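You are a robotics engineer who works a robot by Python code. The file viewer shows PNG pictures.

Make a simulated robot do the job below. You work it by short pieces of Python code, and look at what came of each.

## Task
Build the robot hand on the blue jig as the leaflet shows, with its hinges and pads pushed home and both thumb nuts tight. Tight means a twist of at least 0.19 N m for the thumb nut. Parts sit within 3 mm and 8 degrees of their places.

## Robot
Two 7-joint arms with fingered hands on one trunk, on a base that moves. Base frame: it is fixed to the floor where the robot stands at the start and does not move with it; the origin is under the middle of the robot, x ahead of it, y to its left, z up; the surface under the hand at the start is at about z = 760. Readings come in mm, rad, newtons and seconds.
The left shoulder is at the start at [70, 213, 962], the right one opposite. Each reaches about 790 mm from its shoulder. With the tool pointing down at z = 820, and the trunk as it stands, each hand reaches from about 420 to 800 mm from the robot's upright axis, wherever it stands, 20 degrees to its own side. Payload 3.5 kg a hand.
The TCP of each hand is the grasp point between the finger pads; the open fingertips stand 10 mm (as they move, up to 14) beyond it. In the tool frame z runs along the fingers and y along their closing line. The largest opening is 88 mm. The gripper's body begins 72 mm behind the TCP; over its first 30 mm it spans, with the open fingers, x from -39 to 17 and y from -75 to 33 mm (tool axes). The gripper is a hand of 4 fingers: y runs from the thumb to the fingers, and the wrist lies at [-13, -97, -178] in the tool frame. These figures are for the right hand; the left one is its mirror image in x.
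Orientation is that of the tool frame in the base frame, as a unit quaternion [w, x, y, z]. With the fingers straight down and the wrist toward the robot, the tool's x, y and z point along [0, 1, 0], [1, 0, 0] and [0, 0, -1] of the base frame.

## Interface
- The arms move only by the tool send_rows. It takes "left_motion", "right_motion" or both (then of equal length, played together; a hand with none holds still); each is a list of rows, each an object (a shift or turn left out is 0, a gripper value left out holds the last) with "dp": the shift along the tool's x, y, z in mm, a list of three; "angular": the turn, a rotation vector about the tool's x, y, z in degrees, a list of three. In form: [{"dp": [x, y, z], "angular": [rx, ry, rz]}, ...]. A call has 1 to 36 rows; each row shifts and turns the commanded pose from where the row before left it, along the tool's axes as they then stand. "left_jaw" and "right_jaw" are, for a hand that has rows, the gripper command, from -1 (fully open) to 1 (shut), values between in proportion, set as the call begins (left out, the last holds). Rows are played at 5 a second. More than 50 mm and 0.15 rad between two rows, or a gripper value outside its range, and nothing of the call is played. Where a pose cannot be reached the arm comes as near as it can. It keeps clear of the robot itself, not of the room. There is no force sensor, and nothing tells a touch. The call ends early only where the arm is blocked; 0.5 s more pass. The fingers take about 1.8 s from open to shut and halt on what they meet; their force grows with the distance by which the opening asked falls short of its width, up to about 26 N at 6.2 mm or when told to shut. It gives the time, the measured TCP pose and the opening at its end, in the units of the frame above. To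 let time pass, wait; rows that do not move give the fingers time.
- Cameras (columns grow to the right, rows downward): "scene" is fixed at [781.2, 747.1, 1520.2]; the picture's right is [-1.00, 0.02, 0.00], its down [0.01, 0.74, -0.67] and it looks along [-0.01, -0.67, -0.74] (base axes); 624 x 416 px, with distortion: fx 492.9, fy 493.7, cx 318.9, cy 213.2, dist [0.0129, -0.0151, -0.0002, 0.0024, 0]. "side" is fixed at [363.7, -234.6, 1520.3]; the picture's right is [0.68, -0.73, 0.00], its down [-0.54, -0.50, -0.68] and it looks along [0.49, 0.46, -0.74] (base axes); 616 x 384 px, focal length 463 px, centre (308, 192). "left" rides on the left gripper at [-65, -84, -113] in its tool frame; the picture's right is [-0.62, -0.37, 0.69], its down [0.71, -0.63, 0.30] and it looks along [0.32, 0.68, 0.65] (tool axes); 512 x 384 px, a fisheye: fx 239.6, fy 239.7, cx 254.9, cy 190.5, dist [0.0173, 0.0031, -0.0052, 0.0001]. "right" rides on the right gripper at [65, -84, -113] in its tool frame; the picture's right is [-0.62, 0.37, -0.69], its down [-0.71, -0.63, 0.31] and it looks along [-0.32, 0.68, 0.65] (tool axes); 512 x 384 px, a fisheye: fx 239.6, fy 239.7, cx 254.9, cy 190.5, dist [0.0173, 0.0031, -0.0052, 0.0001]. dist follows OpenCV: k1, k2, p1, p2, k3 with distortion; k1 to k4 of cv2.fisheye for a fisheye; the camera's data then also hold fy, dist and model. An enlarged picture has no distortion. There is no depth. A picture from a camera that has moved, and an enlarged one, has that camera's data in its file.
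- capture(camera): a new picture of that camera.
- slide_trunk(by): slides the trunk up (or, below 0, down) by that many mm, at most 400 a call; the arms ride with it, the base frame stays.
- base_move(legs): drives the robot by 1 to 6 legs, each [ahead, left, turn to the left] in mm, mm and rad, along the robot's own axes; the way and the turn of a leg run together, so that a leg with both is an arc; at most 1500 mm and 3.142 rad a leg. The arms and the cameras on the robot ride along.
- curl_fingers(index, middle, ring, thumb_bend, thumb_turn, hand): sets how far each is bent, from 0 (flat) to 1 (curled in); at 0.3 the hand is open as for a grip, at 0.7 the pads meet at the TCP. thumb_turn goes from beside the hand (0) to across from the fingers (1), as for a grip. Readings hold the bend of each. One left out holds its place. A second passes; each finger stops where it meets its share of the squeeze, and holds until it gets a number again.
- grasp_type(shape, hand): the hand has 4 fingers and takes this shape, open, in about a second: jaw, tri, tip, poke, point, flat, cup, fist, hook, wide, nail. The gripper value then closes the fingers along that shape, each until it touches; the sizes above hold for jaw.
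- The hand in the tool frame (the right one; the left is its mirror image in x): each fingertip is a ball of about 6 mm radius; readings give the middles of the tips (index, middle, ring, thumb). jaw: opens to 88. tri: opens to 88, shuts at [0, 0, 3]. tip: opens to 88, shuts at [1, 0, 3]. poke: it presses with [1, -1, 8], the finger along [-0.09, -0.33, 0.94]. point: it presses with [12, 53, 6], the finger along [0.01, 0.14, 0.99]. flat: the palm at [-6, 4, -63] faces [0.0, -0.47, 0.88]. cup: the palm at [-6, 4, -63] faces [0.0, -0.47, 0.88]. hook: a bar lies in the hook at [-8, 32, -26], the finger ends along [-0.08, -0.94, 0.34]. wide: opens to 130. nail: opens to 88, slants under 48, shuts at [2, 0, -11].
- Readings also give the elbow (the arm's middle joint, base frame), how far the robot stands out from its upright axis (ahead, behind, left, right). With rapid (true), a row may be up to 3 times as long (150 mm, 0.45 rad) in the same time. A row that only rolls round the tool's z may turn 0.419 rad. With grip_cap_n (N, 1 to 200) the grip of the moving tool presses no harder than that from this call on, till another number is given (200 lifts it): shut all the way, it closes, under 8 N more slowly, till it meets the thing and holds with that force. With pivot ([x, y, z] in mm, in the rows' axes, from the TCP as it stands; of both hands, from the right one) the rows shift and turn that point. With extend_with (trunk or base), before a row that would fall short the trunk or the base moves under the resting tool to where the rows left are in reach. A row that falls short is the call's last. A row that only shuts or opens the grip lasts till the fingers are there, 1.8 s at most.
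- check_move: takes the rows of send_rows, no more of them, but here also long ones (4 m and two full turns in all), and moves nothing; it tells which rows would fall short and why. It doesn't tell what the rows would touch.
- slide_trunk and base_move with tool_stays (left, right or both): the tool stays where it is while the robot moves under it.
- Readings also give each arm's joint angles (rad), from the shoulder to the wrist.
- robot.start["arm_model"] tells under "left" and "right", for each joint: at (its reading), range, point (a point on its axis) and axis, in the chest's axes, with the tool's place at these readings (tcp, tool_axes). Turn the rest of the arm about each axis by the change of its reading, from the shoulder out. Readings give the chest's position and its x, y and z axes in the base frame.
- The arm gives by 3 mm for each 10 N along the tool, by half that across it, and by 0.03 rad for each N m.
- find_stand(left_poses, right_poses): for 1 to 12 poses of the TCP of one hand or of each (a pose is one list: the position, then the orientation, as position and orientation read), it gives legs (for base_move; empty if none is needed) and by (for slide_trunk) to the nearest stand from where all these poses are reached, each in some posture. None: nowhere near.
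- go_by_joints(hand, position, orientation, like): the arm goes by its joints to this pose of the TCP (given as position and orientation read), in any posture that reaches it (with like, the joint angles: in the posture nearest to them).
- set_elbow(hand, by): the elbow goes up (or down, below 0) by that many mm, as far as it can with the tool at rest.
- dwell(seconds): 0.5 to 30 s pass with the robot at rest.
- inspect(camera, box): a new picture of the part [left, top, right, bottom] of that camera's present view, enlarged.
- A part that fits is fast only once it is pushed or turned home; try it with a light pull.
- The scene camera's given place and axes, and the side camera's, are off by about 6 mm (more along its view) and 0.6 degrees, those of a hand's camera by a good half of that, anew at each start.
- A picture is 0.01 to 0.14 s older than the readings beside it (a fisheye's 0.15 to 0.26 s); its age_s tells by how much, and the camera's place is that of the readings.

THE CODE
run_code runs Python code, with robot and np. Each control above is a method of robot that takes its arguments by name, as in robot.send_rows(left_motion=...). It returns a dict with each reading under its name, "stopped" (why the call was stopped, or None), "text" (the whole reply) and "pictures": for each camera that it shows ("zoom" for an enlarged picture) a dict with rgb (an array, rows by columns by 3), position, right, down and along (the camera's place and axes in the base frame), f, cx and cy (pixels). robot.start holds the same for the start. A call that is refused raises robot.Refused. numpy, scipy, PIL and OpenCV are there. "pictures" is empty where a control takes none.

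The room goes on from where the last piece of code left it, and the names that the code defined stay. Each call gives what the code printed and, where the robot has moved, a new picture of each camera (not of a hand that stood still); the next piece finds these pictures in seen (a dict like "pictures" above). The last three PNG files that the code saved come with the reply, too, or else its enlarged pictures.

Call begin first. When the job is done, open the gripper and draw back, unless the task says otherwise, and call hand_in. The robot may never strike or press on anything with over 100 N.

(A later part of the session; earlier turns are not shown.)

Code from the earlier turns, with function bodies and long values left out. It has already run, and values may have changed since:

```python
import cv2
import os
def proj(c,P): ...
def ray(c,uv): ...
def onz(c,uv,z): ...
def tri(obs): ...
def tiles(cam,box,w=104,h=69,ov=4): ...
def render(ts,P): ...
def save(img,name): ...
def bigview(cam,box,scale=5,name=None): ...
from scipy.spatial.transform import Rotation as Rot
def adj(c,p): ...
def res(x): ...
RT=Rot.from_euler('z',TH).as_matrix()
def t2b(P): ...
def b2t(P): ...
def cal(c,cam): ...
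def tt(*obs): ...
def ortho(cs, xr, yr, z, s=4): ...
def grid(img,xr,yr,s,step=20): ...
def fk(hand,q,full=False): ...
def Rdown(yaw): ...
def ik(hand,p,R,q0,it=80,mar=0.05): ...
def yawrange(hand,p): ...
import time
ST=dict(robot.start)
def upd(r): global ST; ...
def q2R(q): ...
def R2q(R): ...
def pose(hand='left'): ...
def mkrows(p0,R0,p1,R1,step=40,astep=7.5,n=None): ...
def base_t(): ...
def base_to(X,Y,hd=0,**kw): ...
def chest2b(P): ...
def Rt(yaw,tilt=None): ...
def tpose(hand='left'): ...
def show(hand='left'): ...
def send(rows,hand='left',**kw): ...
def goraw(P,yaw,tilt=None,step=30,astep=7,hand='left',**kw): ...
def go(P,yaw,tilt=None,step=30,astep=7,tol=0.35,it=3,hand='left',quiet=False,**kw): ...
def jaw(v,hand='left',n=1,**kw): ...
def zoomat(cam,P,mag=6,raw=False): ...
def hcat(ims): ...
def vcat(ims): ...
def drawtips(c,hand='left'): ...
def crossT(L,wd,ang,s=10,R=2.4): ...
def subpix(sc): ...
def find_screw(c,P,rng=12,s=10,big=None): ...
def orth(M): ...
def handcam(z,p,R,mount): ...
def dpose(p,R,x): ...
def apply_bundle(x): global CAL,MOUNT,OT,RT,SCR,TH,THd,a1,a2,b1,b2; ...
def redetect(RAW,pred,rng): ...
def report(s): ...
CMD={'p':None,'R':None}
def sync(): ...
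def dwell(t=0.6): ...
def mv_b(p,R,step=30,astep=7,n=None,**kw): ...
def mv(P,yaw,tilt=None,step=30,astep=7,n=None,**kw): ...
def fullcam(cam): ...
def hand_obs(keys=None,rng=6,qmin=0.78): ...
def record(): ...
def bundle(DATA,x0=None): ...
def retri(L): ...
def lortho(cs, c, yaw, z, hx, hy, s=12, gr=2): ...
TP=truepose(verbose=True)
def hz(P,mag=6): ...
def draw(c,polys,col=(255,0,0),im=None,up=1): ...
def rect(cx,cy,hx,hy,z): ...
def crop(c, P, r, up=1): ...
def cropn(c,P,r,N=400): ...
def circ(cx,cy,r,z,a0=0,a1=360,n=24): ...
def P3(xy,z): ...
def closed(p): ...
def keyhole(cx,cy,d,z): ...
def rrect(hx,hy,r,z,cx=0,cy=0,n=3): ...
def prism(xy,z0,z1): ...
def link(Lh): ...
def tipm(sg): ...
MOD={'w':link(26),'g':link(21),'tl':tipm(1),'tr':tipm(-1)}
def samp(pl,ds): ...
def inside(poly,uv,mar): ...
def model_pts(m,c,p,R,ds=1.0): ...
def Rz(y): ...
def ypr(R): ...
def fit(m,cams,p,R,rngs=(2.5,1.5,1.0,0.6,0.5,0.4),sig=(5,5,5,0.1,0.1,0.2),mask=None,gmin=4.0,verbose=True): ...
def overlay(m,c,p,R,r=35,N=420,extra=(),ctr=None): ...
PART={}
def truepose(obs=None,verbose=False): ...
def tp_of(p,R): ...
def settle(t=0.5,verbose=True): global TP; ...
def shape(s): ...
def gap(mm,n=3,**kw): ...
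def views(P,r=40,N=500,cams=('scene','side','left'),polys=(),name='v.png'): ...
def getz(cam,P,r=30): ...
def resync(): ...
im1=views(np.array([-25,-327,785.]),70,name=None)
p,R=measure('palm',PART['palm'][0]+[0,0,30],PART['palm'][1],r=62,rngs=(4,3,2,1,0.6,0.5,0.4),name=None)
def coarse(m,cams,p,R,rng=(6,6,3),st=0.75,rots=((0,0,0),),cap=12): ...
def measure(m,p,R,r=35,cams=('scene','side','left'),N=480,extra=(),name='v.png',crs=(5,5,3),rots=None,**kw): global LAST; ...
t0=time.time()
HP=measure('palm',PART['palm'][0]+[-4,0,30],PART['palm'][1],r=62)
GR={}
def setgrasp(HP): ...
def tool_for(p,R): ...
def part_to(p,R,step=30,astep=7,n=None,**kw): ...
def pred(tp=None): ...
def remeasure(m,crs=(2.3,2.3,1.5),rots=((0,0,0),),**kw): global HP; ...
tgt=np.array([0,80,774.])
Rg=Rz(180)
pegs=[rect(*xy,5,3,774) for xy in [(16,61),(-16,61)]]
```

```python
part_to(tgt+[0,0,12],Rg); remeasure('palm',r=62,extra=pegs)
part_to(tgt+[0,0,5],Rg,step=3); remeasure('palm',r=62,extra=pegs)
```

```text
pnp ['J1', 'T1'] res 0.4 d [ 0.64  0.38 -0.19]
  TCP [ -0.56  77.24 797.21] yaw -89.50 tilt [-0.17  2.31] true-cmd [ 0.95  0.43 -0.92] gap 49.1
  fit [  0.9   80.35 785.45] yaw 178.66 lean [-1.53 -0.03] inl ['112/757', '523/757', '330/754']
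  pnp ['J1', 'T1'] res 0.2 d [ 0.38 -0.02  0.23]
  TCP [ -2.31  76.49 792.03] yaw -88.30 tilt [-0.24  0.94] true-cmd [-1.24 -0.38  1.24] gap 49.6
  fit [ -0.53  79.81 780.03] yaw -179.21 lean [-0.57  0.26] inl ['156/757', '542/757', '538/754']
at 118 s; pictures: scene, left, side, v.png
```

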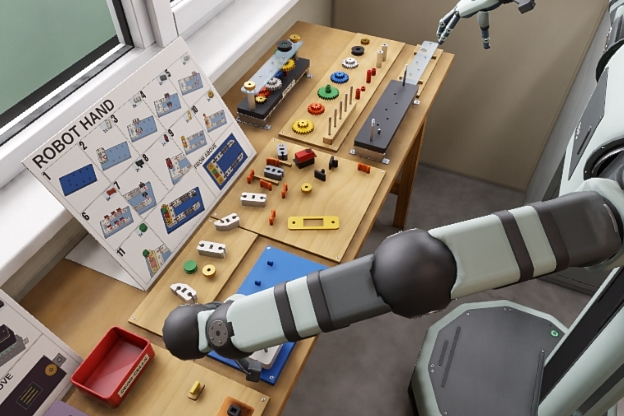

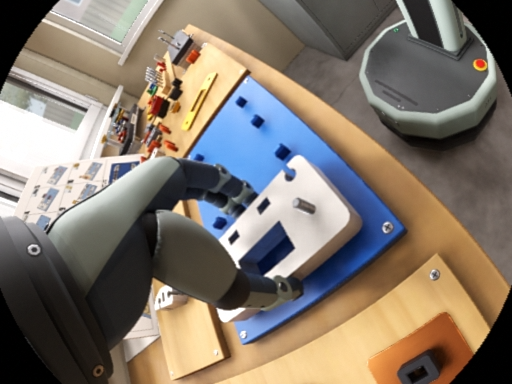

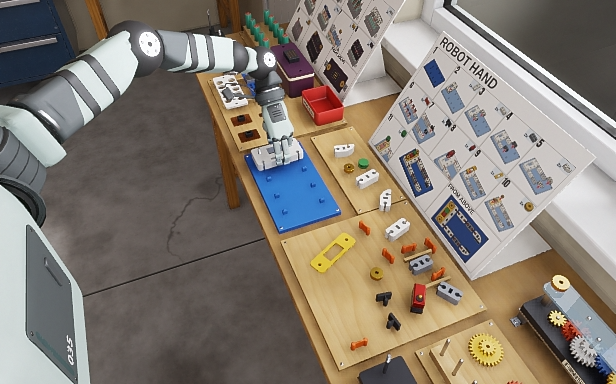

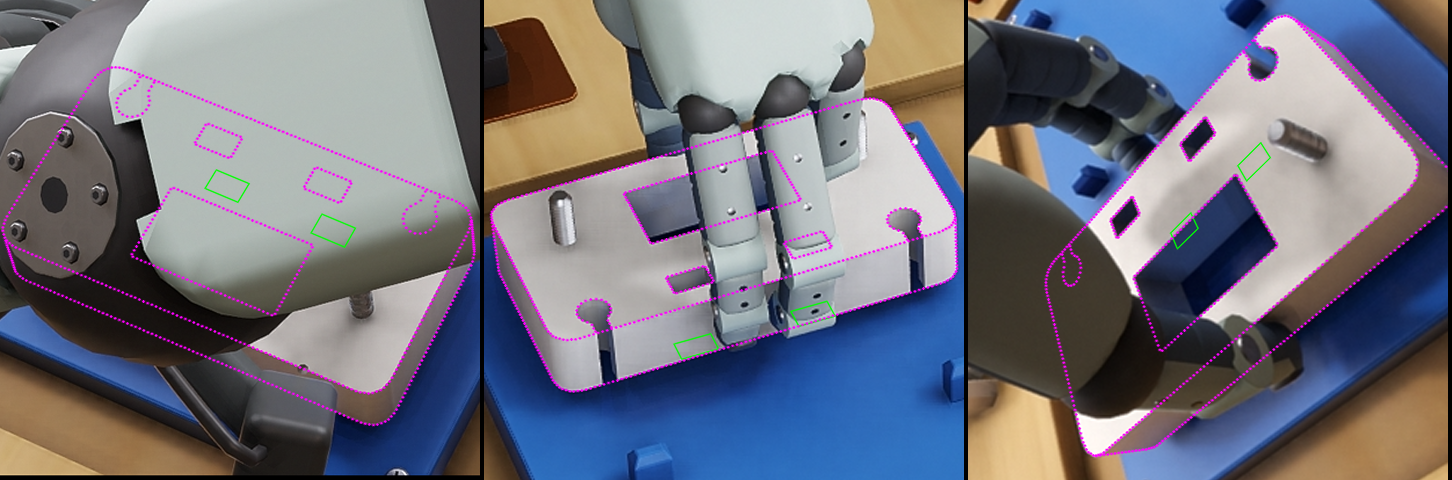

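```python
part_to(tgt+[0,0,-0.7],Rg,step=3); remeasure('palm',r=62,extra=pegs)
if HP[0][2]<775.5:
    gap(70); settle(); resync(); p,y,_=tp_of(*TP); mv(p+[0,0,60],y,step=12); mv([0,0,880],-30); settle()
    PART['palm']=measure('palm',tgt,Rg,r=62,crs=None)
```

```text
pnp ['J1', 'J2', 'T1'] res 0.7 d [-0.05  0.74  0.83]
  TCP [ -1.12  76.12 785.73] yaw -88.74 tilt [0.07 0.26] true-cmd [ 0.59 -0.53  0.42] gap 50.1
  fit [  0.05  79.76 774.17] yaw -179.34 lean [0.11 0.03] inl ['180/757', '530/757', '559/754']
  pnp ['J1', 'J2', 'T1'] res 0.4 d [-0.04  0.74  1.02]
  TCP [ -1.2   76.08 786.22] yaw -88.73 tilt [0.03 0.14] true-cmd [-0.08 -0.04  0.5 ] gap 70.9
  pnp ['J3', 'J4', 'T2', 'U1', 'U2'] res 0.5 d [ 1.68 -0.47 -0.24]
  TCP [  0.26  -0.57 879.26] yaw -29.98 tilt [-0.08  0.22] true-cmd [ 0.26 -0.57 -0.74] gap 70.9
  fit [  0.01  80.03 774.03] yaw -179.34 lean [ 0.05 -0.02] inl ['749/757', '721/757', '236/757']
at 127 s; pictures: scene, left, side, v.png
```

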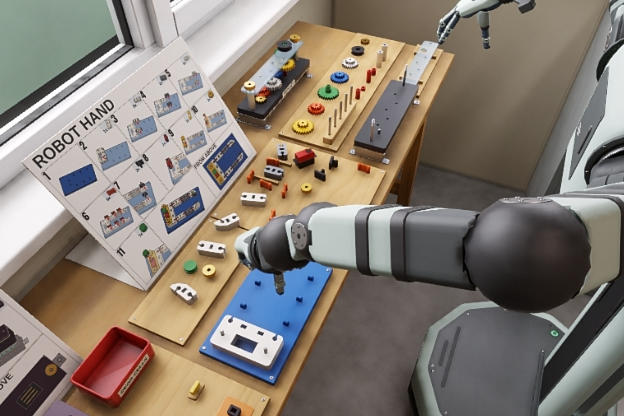

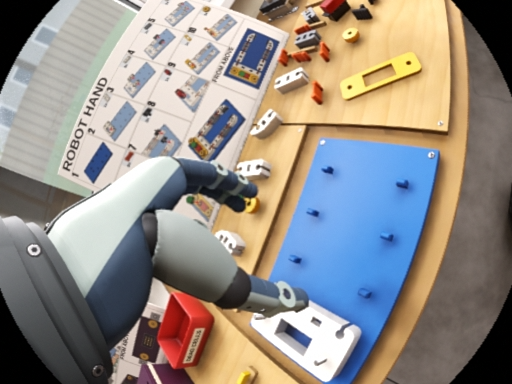

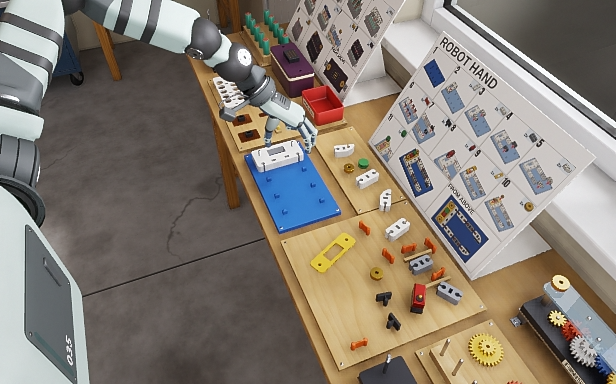

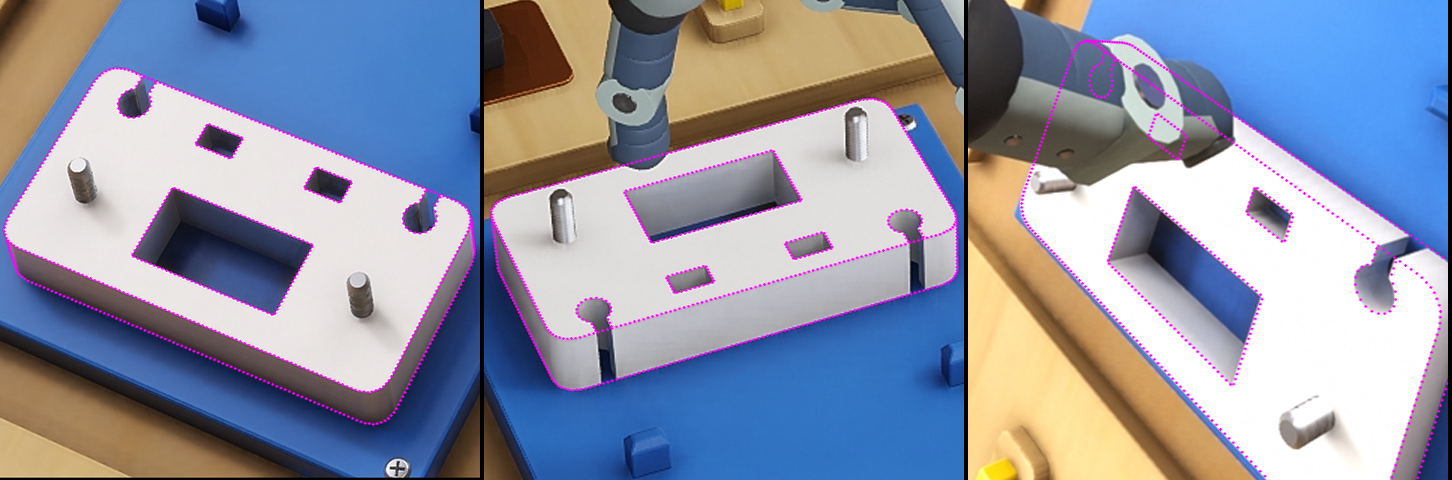

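```python
def reach_ok(P,yaw,via=None):
    rows=[];p,R=CMD['p'],CMD['R']
    for PP,yy in (via or [])+[(P,yaw)]:
        rows+=mkrows(p,R,t2b(PP),Rt(yy),80,12); p,R=t2b(PP),Rt(yy)
    c=robot.check_move(left_motion=rows[:36]); ok='every row' in c['text']
    if not ok: print(c['text'].split('\n')[0])
    return ok
def base(X,Y,hd=0):
    r=base_to(X,Y,hd); dwell(0.5); sync(); return r
mv([-40,-20,900],-30); base(-432,-320)
show(); show('right')
shape('tri'); gap(34)
p,R=PART['w2']; y=ypr(R)[0]-90
print(reach_ok([p[0],p[1],784],y,[([p[0],p[1],860],y)]))
mv([p[0],p[1],860],y); mv([p[0],p[1],815],y,step=15); settle(); print(ST['left_fingertips'])
views(p+[0,0,20],55)
```

```text
base [-432.8 -321.3   -0.1]
TCP [ 53.12  -3.97 899.3 ] yaw -30.27 tilt [-0.1   0.33] gap 70.9 t 129.7
TCP [ -56.62 -650.29  972.  ] yaw 9.77 tilt [0.27 0.21] gap 87.7 t 129.7
True
  pnp ['J4', 'T2'] res 0.4 d [-1.05 -1.12  1.17]
  TCP [158.3  -62.86 815.37] yaw -77.01 tilt [-0.14 -0.12] true-cmd [-0.88  0.61  0.37] gap 35.3
[[-6.8, 23.1, 3.1], [8.0, 23.1, 2.9], [21.0, -5.9, -46.1], [0.2, -23.9, 2.5]]
at 137 s; pictures: scene, right, left, side, v.png
```

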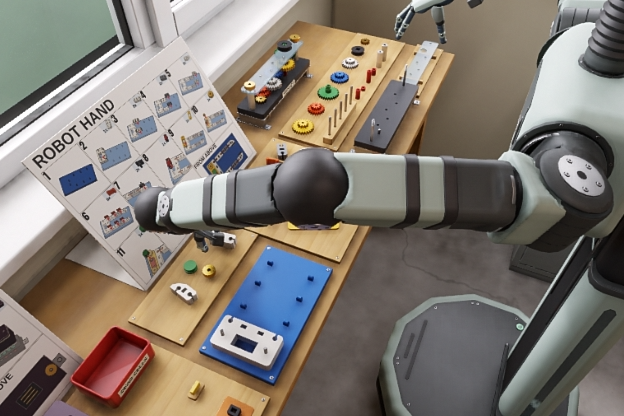

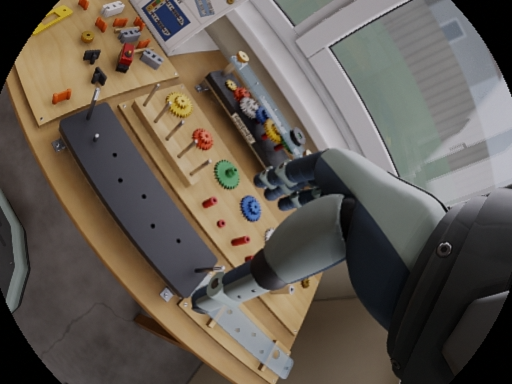

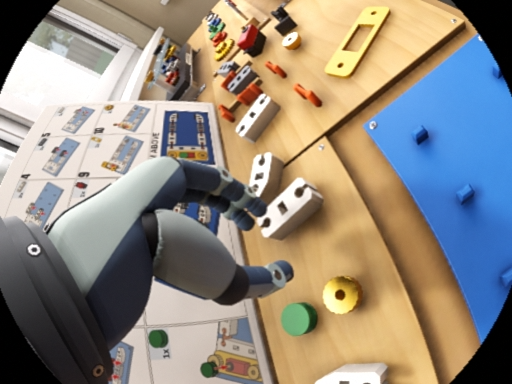

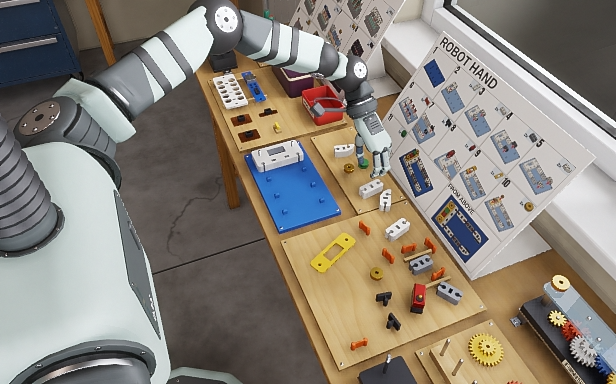

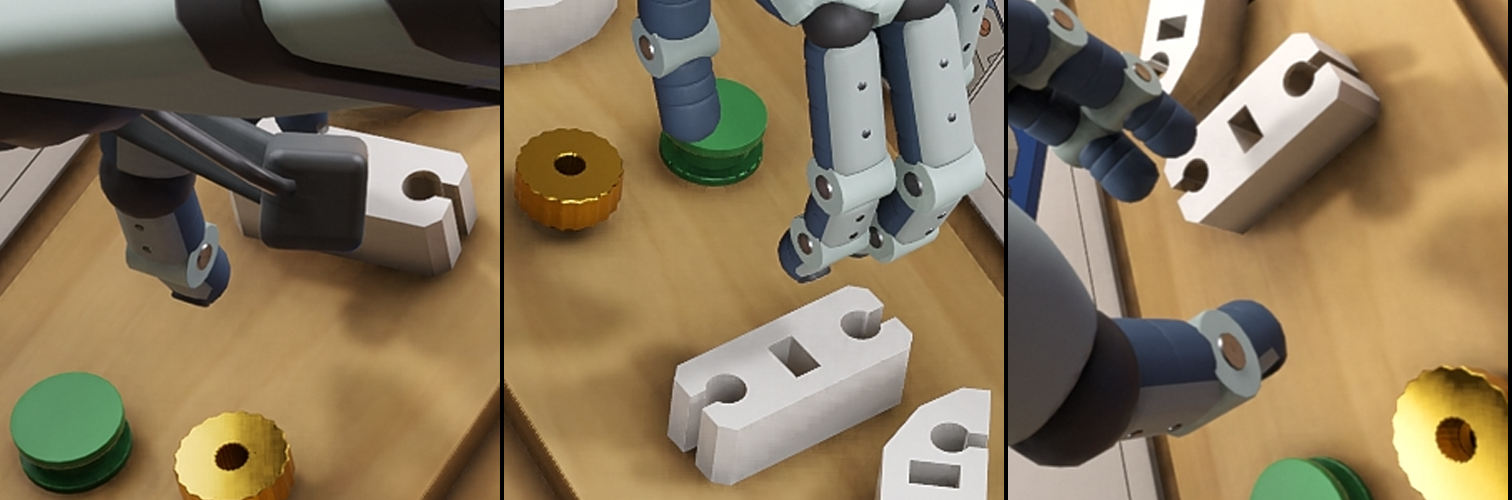

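```python
def descend_grip(P,y,cap=12,step=8,fine=True,v=1):
    resync(); mv(np.array(P)+[0,0,6],y,step=step)
    if fine: settle(0.5,False); resync()
    mv(P,y,step=4); settle(); 
    jaw(v,n=2,grip_cap_n=cap); settle(0.5,False); print('  gap',ST['left_finger_gap'],ST['left_fingertips'])
def lift(dz=40,step=8):
    resync(); mv_b(TP[0]+[0,0,dz],TP[1],step=step)
def pick_link(key,m,y,off=2.0,dz=13.5,cap=12,along=0):
    global HP
    p,R=PART[key]; u=np.array([np.cos(np.radians(y)),np.sin(np.radians(y)),0])
    descend_grip(p+u*off+R[:,0]*along+[0,0,dz],y,cap)
    setgrasp((p,R)); lift(40); settle(0.5,False)
    HP=measure(m,*pred(),crs=(4,4,2)); setgrasp(HP); print('  in hand',GR['p'])
    return LAST['im']
def hover(m,tgt,Rg,h=14,high=70,**kw):
    p,R=pred((CMD['p'],CMD['R']))
    if p[2]<774+high: part_to([p[0],p[1],774+high],R,step=15)
    part_to(np.r_[tgt[:2],774+high],Rg,step=30,astep=6); part_to(np.array(tgt)+[0,0,h],Rg,step=12)
    return remeasure(m,**kw)
im1=pick_link('w2','w',y)
tgt=np.array([42,20,774.]);Rg=Rz(90)
hover('w',tgt,Rg,extra=[rect(42,20,5,3,774)]); save(vcat([im1,LAST['im']]),'v.png')
```

```text
pnp ['J4', 'T2'] res 0.4 d [ 0.66 -0.35  0.57]
  TCP [161.28 -66.57 795.77] yaw -77.39 tilt [-1.2   0.34] true-cmd [ 1.67 -1.14 11.29] gap 35.9
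  gap 7.8 [[-6.6, 4.2, 0.0], [7.3, 12.2, 1.6], [21.2, -5.2, -54.1], [0.8, 0.4, 0.2]]
  fit [153.28 -59.75 797.77] yaw 15.34 lean [ 2.43 -2.42] inl ['43/322', '65/322', '44/318']
  in hand [-6.73 -5.48 20.84]
  pnp ['J4', 'T2'] res 0.5 d [ 0.63 -0.67  0.45]
  TCP [ 45.08  26.58 807.15] yaw -2.83 tilt [-2.48  1.71] true-cmd [-1.76  0.64 -2.08] gap 0.0
  fit [ 42.61  19.88 788.47] yaw 89.89 lean [-2.17  1.18] inl ['31/322', '47/322', '68/318']
at 153 s; pictures: scene, left, side, v.png
```

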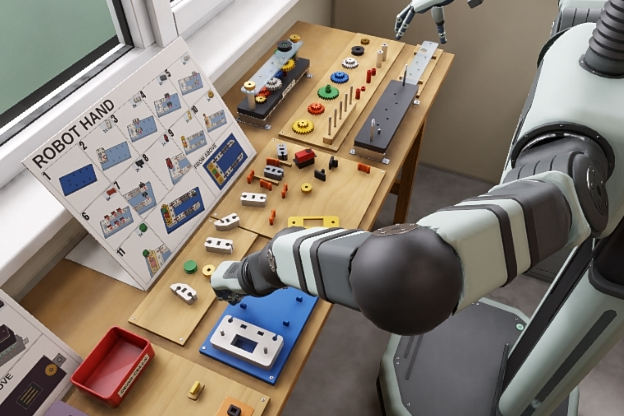

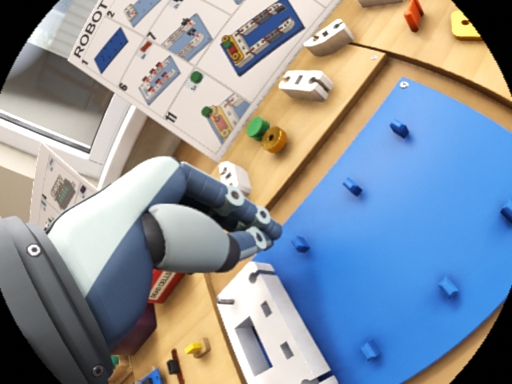

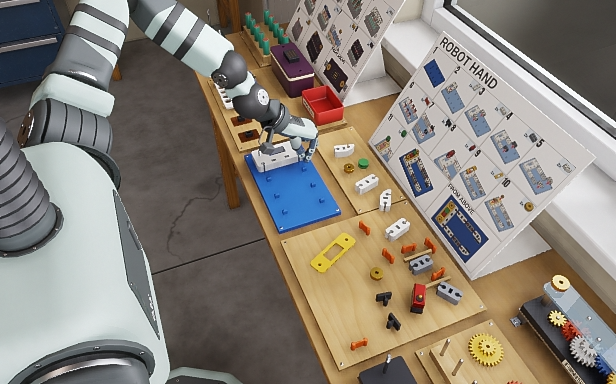

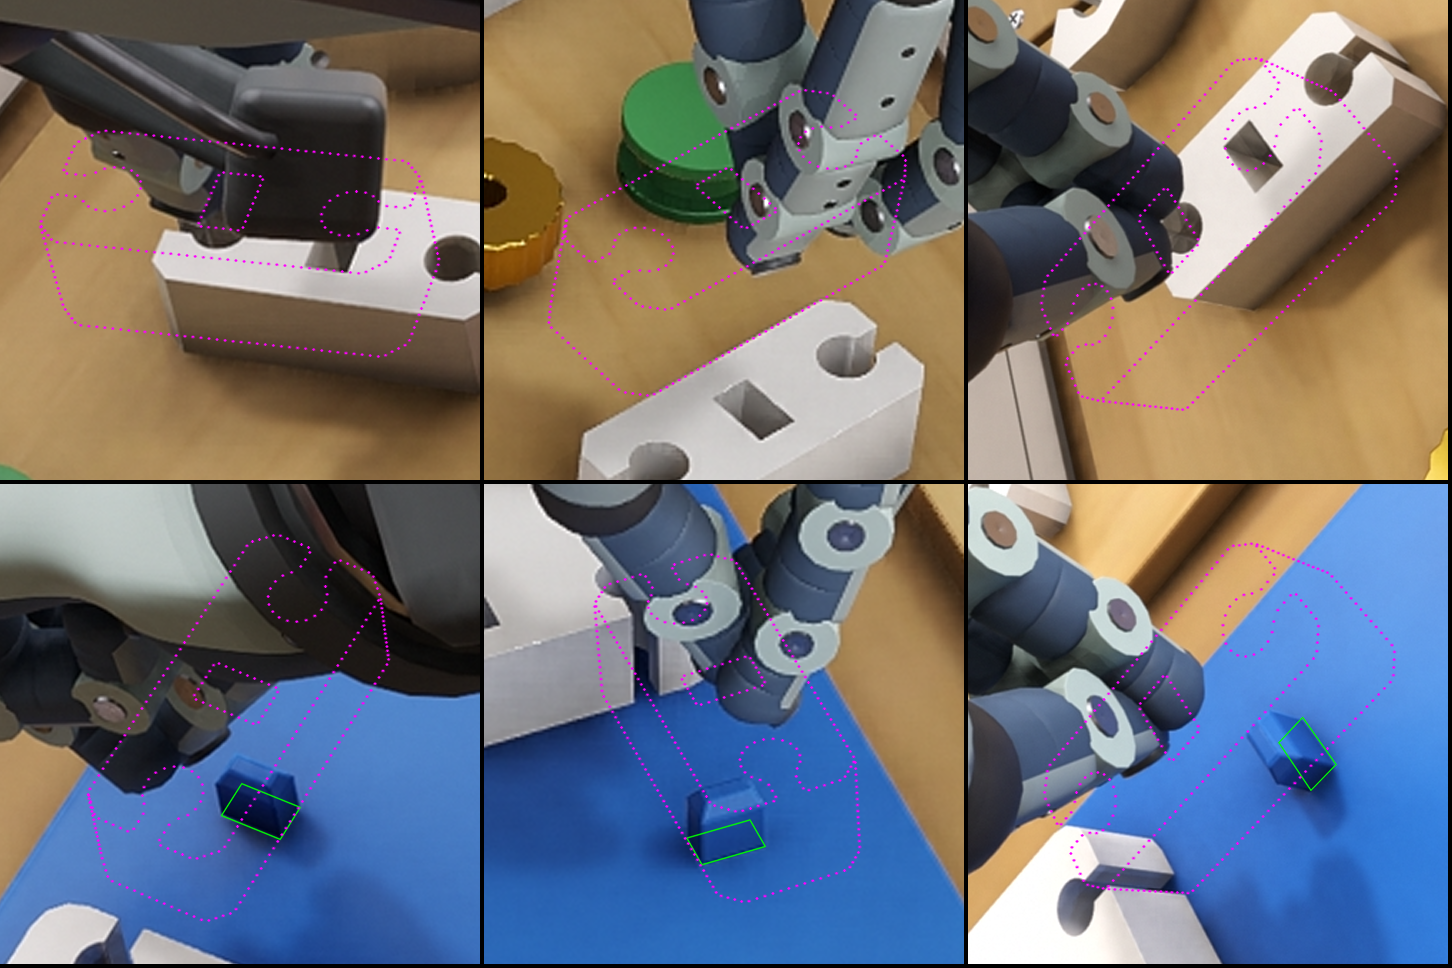

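```python
resync(); mv_b(TP[0]+[0,0,70],Rt(0),step=15); gap(34); settle()
fs=sorted([f for f in os.listdir('.') if f[0].isdigit()],key=lambda f:int(f.split('_')[0])); print(len(fs),fs[-75:])
PART['w2']=measure('w',np.array([150,-66,771.]),Rz(10),cams=('scene','side'),crs=(14,10,0),rots=[(0,0,a) for a in range(-12,13,4)],r=60)
```

```text
pnp ['J4', 'T1', 'T2', 'U1'] res 0.6 d [ 0.75  0.57 -1.08]
  TCP [ 46.96  25.43 877.92] yaw 0.16 tilt [0.01 0.06] true-cmd [ 1.88 -1.15  0.77] gap 33.3
0 []
  fit [151.08 -76.98 770.9 ] yaw 14.15 lean [ 0.09 -0.29] inl ['45/322', '315/322']
at 156 s; pictures: scene, left, side, v.png
```

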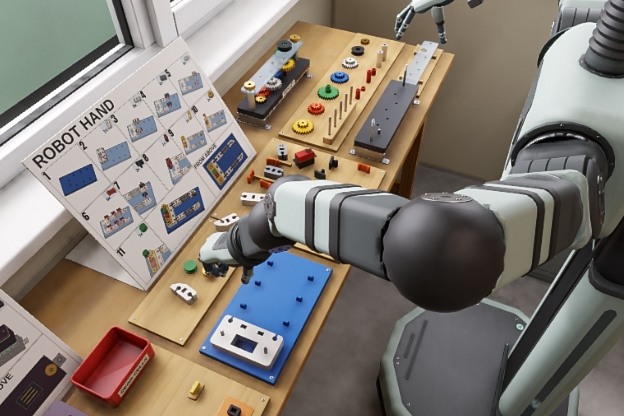

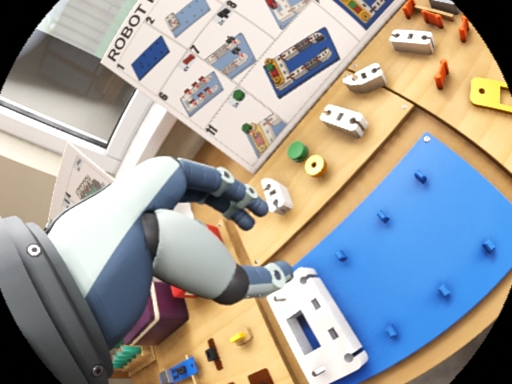

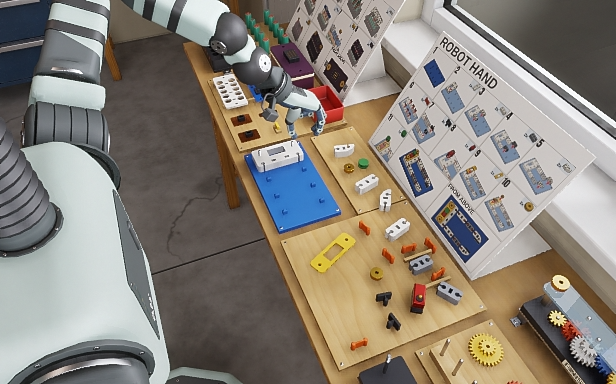

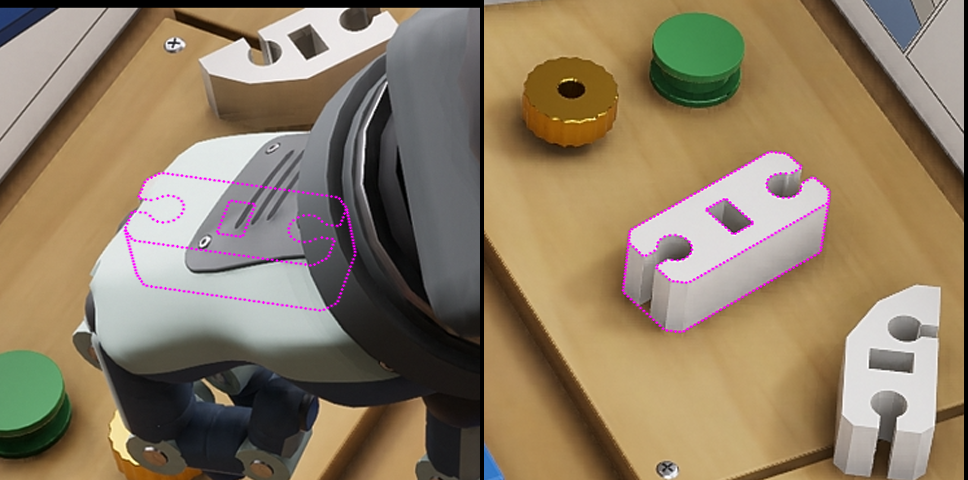

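```python
class Abort(Exception): pass
def blocked(lim=3.6):
    d=(TP[0]-CMD['p'])@RT
    if d[2]>lim:
        print('BLOCKED',d); resync(); mv_b(TP[0]+[0,0,15],TP[1],step=8); raise Abort('blocked')
def descend_grip(P,y,cap=12,step=8,v=1,tilt=None,mid=7):
    P=np.array(P,float); resync(); mv(P+[0,0,mid],y,tilt,step=step); settle(0.5,False); blocked(); resync()
    mv(P,y,tilt,step=4); settle(); blocked()
    jaw(v,n=2,grip_cap_n=cap); settle(0.5,False); print('  gap',ST['left_finger_gap'],ST['left_fingertips'])
def ninl(): return LAST['inl']
_fit=fit
def score(m,cs,p,R):
    import io,contextlib
    b=io.StringIO()
    with contextlib.redirect_stdout(b): out=_fit(MOD[m] if isinstance(m,str) else m,cs,p,R,rngs=(0.4,))
    s=b.getvalue(); l=eval(s[s.index('inl')+4:]); return [int(a.split('/')[0])/int(a.split('/')[1]) for a in l]
def approach(key,m,y,g,z=815,high=865,shp='tri',**kw):
    p,R=PART[key]
    if ST['left_shape']!=shp: shape(shp)
    gap(g)
    c=b2t(CMD['p']); yy=tp_of(CMD['p'],CMD['R'])[1]
    if c[2]<high-1: mv([c[0],c[1],high],yy,step=15)
    mv([p[0],p[1],high],y,astep=6); mv([p[0],p[1],z],y,step=15); settle()
    kw.setdefault('crs',(3,3,0)); kw.setdefault('sig',(5,5,0.1,0.002,0.002,0.2))
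    q=measure(m,p,R,**kw); sc=score(m,LAST['cs'],*q)
    if max(sc)<0.55: print(sc); raise Abort('part not where expected')
    PART[key]=q; return q
def pick_link(key,m,y,off=2.0,dz=13.5,cap=12,along=0):
    global HP
    p,R=PART[key]; u=np.array([np.cos(np.radians(y)),np.sin(np.radians(y)),0])
    descend_grip(p+u*off+R[:,0]*along+[0,0,dz],y,cap)
    setgrasp((p,R)); lift(40); settle(0.5,False)
    HP=measure(m,*pred(),crs=(4,4,2)); setgrasp(HP); print('  in hand',GR['p'])
    if max(score(m,LAST['cs'],*HP))<0.35: raise Abort('not in hand')
    return LAST['im']
resync(); y=ypr(PART['w2'][1])[0]-90
approach('w2','w',y,35); im0=LAST['im']
y=ypr(PART['w2'][1])[0]-90
im1=pick_link('w2','w',y); save(vcat([im0,im1]),'v.png')
```

```text
pnp ['J4', 'T2'] res 0.6 d [ 0.44  0.63 -0.45]
  TCP [149.87 -78.61 815.85] yaw -75.99 tilt [ 0.13 -0.1 ] true-cmd [-1.21 -1.64  0.85] gap 33.3
  fit [151.07 -77.05 770.97] yaw 14.21 lean [ 0.1 -0.3] inl ['247/322', '267/322', '159/318']
  pnp ['J4', 'T2'] res 0.2 d [-0.05  0.26  0.03]
  TCP [152.22 -79.66 784.73] yaw -75.88 tilt [-0.1   0.33] true-cmd [ 0.67 -0.68  0.25] gap 33.3
  gap 18.5 [[-6.7, 12.6, 2.6], [6.7, 14.8, 3.0], [21.1, -5.4, -54.2], [0.1, -16.2, 2.5]]
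  fit [151.55 -78.87 811.96] yaw 13.32 lean [-1.28 -0.81] inl ['129/322', '202/318', '217/318']
  in hand [-0.36 -1.01 13.17]
at 170 s; pictures: scene, left, side, v.png
```

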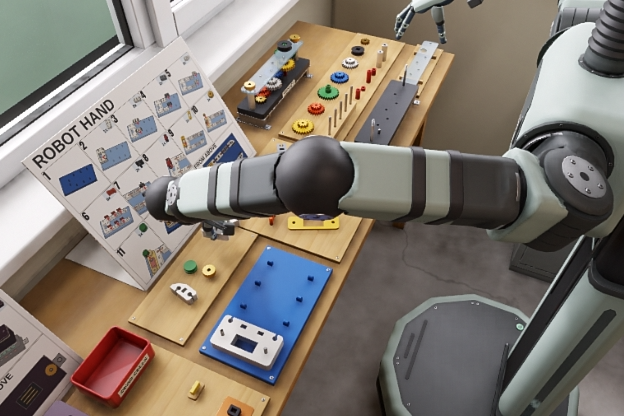

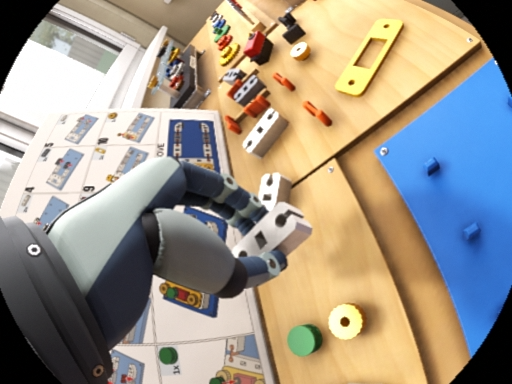

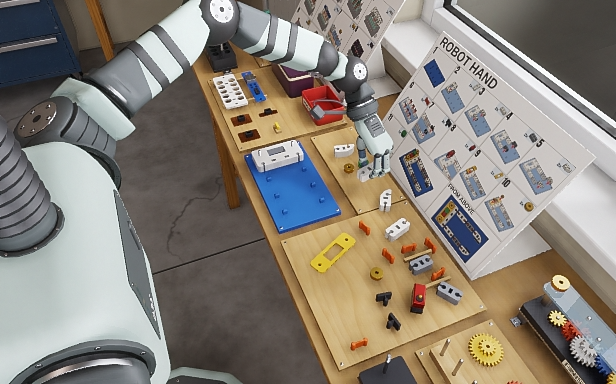

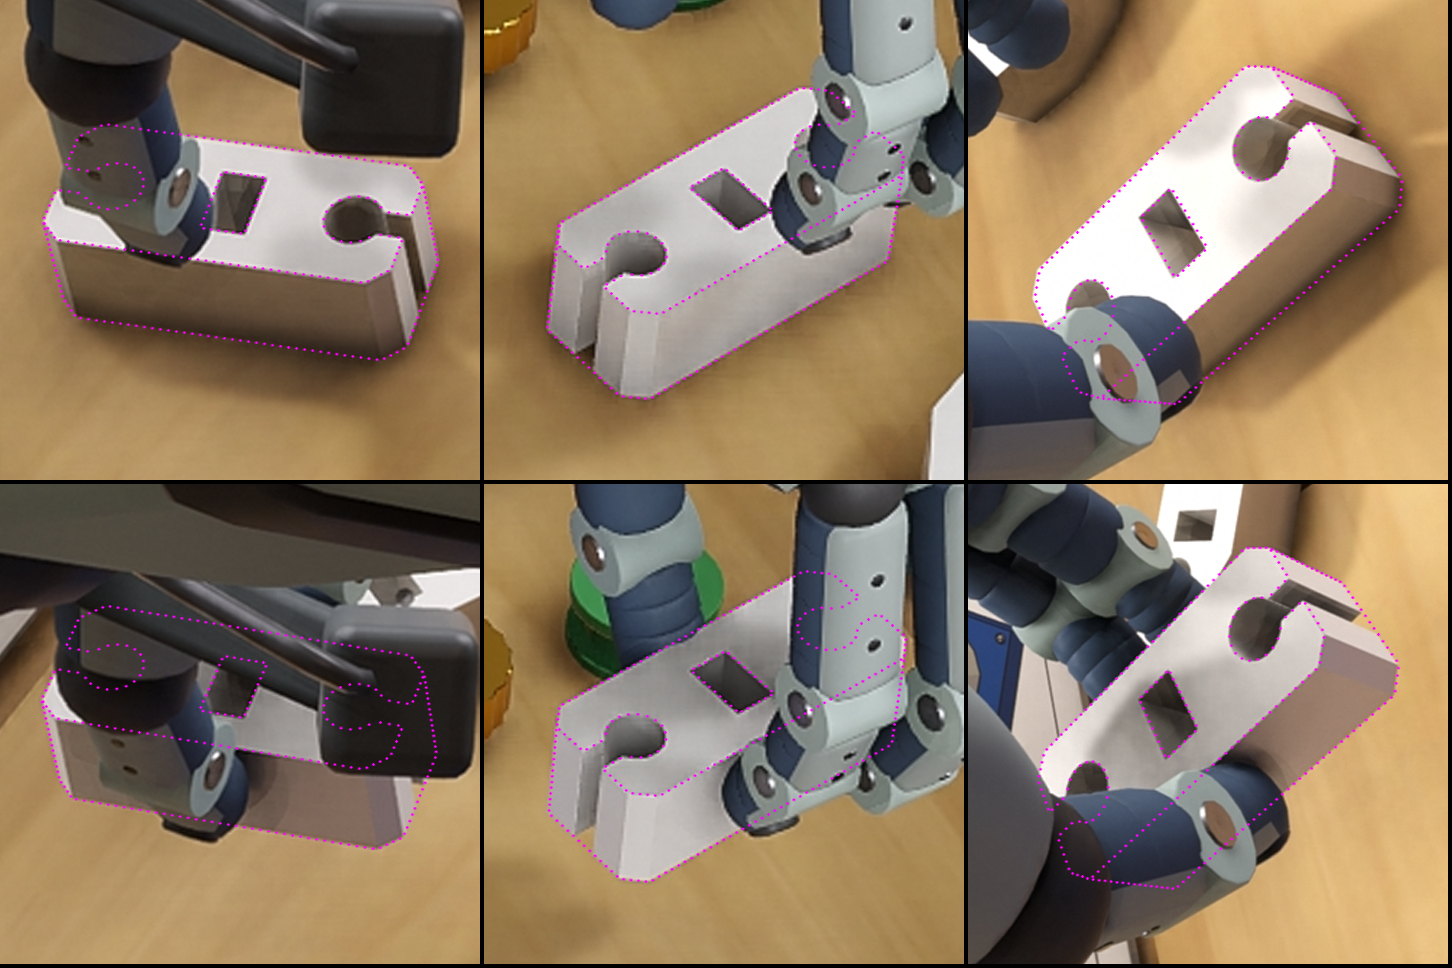

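```python
def chk(m,lim=0.35):
    sc=score(m,LAST['cs'],*HP)
    if max(sc)<lim: print(sc); raise Abort('poor fit')
def seat(m,tgt,Rg,hs=(11.5,5),final=-0.7,tol=0.9,**kw):
    tgt=np.array(tgt,float)
    for k in range(4):
        chk(m); e=np.linalg.norm((HP[0]-tgt)[:2]); a=np.degrees(Rot.from_matrix(HP[1]@Rg.T).magnitude())
        if e<tol and a<2.5: break
        part_to(tgt+[0,0,hs[0]+1],Rg); remeasure(m,**kw)
    else: raise Abort('no convergence')
    for h in hs[1:]:
        part_to(tgt+[0,0,h],Rg,step=3); remeasure(m,**kw); chk(m)
        if HP[0][2]>tgt[2]+h+2.6: raise Abort('stuck')
    part_to(tgt+[0,0,final],Rg,step=3); remeasure(m,**kw); chk(m)
    if HP[0][2]>tgt[2]+1.3: raise Abort('not down')
def release(g,up=50):
    gap(g); settle(0.5,False); resync(); mv_b(TP[0]+[0,0,up],TP[1],step=10)
tgt=np.array([42,20,774.]);Rg=Rz(90)
hover('w',tgt,Rg); seat('w',tgt,Rg); im0=LAST['im']
release(35); settle(); PART['w+']=measure('w',tgt,Rg,crs=None); save(vcat([im0,LAST['im']]),'v.png')
```

```text
pnp ['J4', 'T2'] res 0.2 d [-0.46  0.26 -0.18]
  TCP [ 41.58  21.02 802.52] yaw 0.86 tilt [-0.49 -0.99] true-cmd [-1.28  0.39  1.34] gap 17.1
  fit [ 40.57  20.33 789.18] yaw 90.43 lean [ 0.78 -1.71] inl ['148/322', '247/322', '205/318']
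  pnp ['J4', 'T2'] res 0.1 d [ 0.05 -0.66 -0.71]
  TCP [ 43.07  20.11 799.49] yaw 0.44 tilt [-1.39 -2.89] true-cmd [ 0.23 -0.97 -0.33] gap 16.9
  fit [ 41.71  18.61 786.47] yaw 87.60 lean [0.62 3.65] inl ['158/318', '263/322', '209/318']
  pnp ['J4', 'T2'] res 0.5 d [ 0.17 -0.77 -0.23]
  TCP [ 43.51  20.03 800.27] yaw 2.80 tilt [-2.03  0.69] true-cmd [ 0.32 -0.69  0.67] gap 16.9
  fit [ 42.5   19.31 786.88] yaw 90.29 lean [-0.09 -0.31] inl ['168/322', '267/322', '232/318']
  pnp ['J4', 'T2'] res 0.1 d [0.02 1.14 0.02]
  TCP [ 43.53  20.37 791.42] yaw 2.79 tilt [-1.95  0.61] true-cmd [ 0.5  -0.41 -0.97] gap 16.9
  fit [ 42.17  19.66 778.39] yaw 89.96 lean [0.31 0.04] inl ['160/322', '265/322', '227/318']
  pnp ['J4', 'T2'] res 0.3 d [-0.37  0.85  0.1 ]
  TCP [ 43.25  20.8  787.4 ] yaw 2.77 tilt [-2.06  0.66] true-cmd [-0.04  0.09  1.07] gap 15.5
  fit [ 42.1   19.85 774.21] yaw 93.49 lean [-1.05  0.02] inl ['151/322', '254/322', '215/318']
  pnp ['J4', 'T2', 'U1'] res 0.2 d [ 0.49 -0.31 -0.22]
  TCP [ 42.41  21.17 835.48] yaw 2.80 tilt [-1.96  0.63] true-cmd [-0.43  0.13 -1.1 ] gap 34.1
  fit [ 41.88  20.17 774.07] yaw 92.78 lean [-0.04 -0.33] inl ['261/322', '304/322', '281/318']
at 185 s; pictures: scene, left, side, v.png
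```

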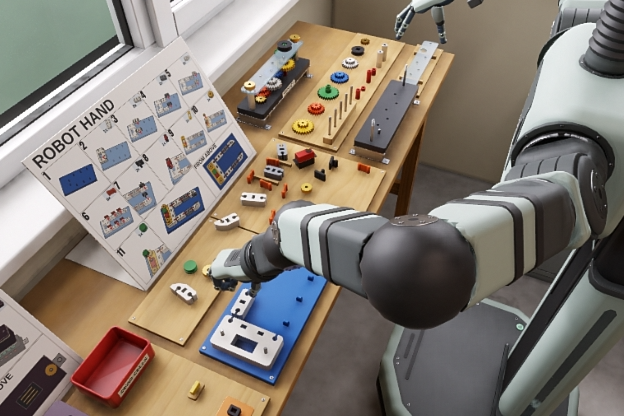

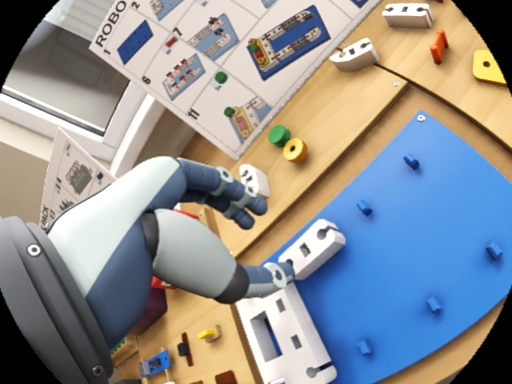

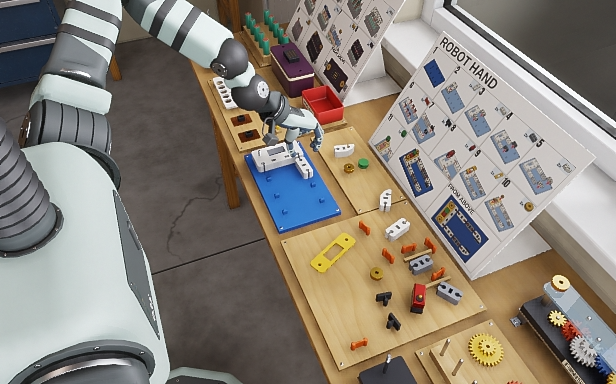

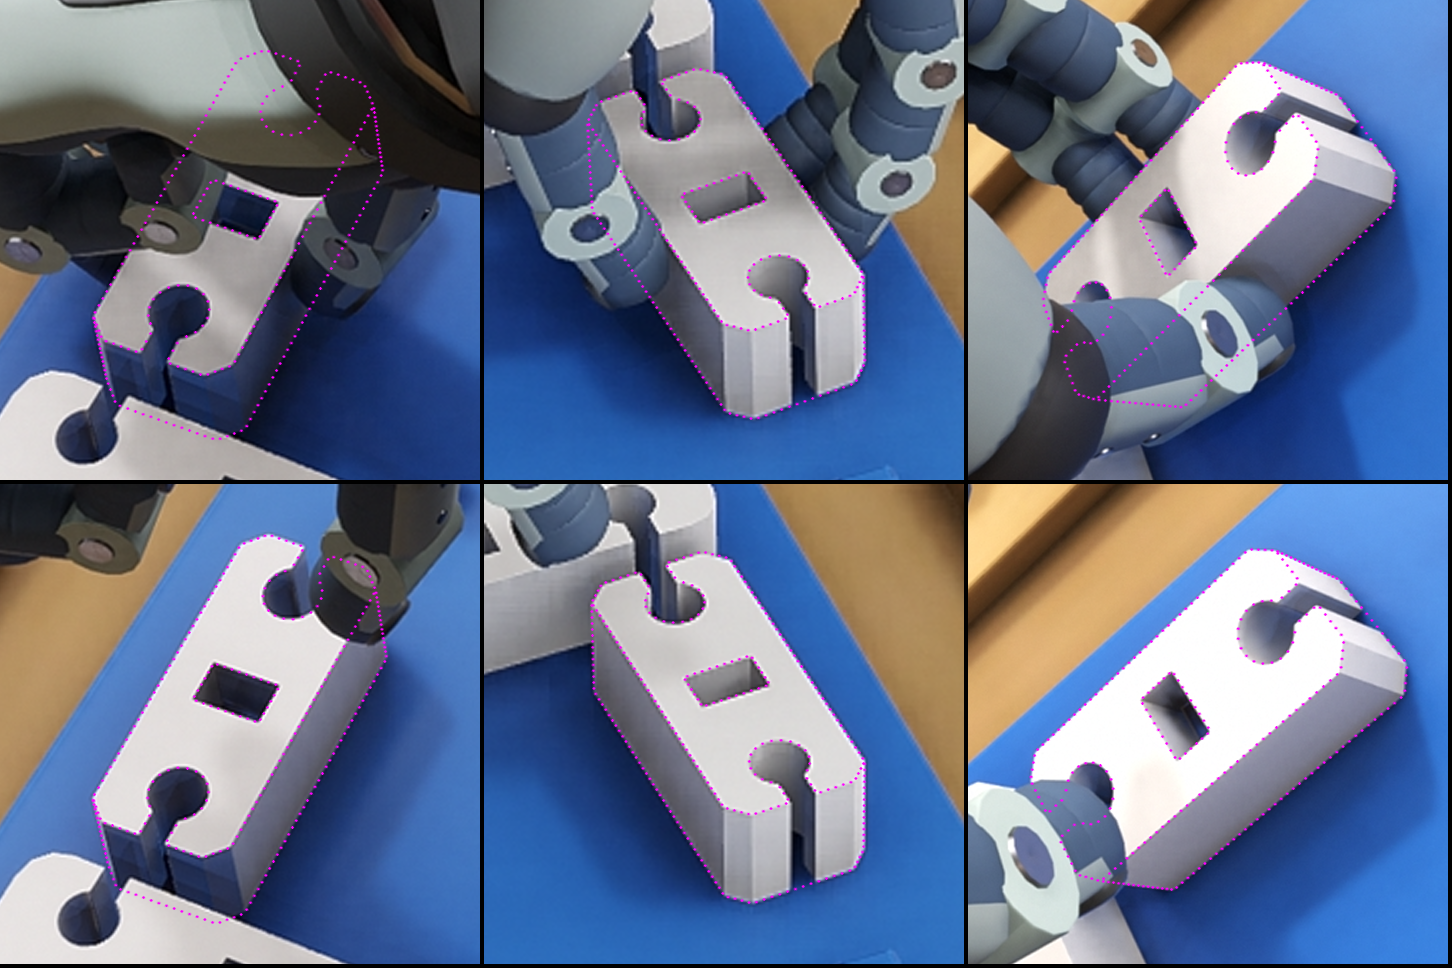

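```python
resync(); p,R=PART['w1']; y=ypr(R)[0]-90
c=b2t(CMD['p'])
if reach_ok([p[0],p[1],784],y,[([c[0],c[1],865],0),([p[0],p[1],865],y)]):
    mv([c[0],c[1],865],0)
    approach('w1','w',y,35,shp='tip'); im0=LAST['im']; print(ST['left_fingertips'])
    y=ypr(PART['w1'][1])[0]-90
    im1=pick_link('w1','w',y,off=0); save(vcat([im0,im1]),'v.png')
```

```text
pnp [] res None d [ 0.62 -0.48  0.26]
  TCP [ 150.08 -213.53  815.86] yaw -73.00 tilt [ 0.14 -0.15] true-cmd [ 0.04 -0.5   0.86] gap 34.7
  fit [ 150.01 -213.07  770.98] yaw 17.13 lean [ 0.09 -0.18] inl ['261/322', '273/322', '60/318']
[[0.1, 22.8, 2.5], [8.1, -2.7, -38.9], [21.6, -6.5, -45.6], [0.2, -24.1, 2.9]]
  pnp [] res None d [ 0.48 -0.18  0.2 ]
  TCP [ 151.37 -211.8   784.8 ] yaw -73.12 tilt [-0.21 -0.01] true-cmd [1.36 1.26 0.32] gap 34.7
  gap 20.2 [[0.4, 15.0, 3.7], [7.3, -2.3, -48.5], [21.2, -5.0, -53.6], [0.2, -14.3, 2.8]]
  fit [ 151.34 -212.71  811.23] yaw 17.33 lean [-0.2 -0.8] inl ['208/322', '229/322', '222/318']
  in hand [-0.05  0.81 13.3 ]
at 201 s; pictures: scene, left, side, v.png
```

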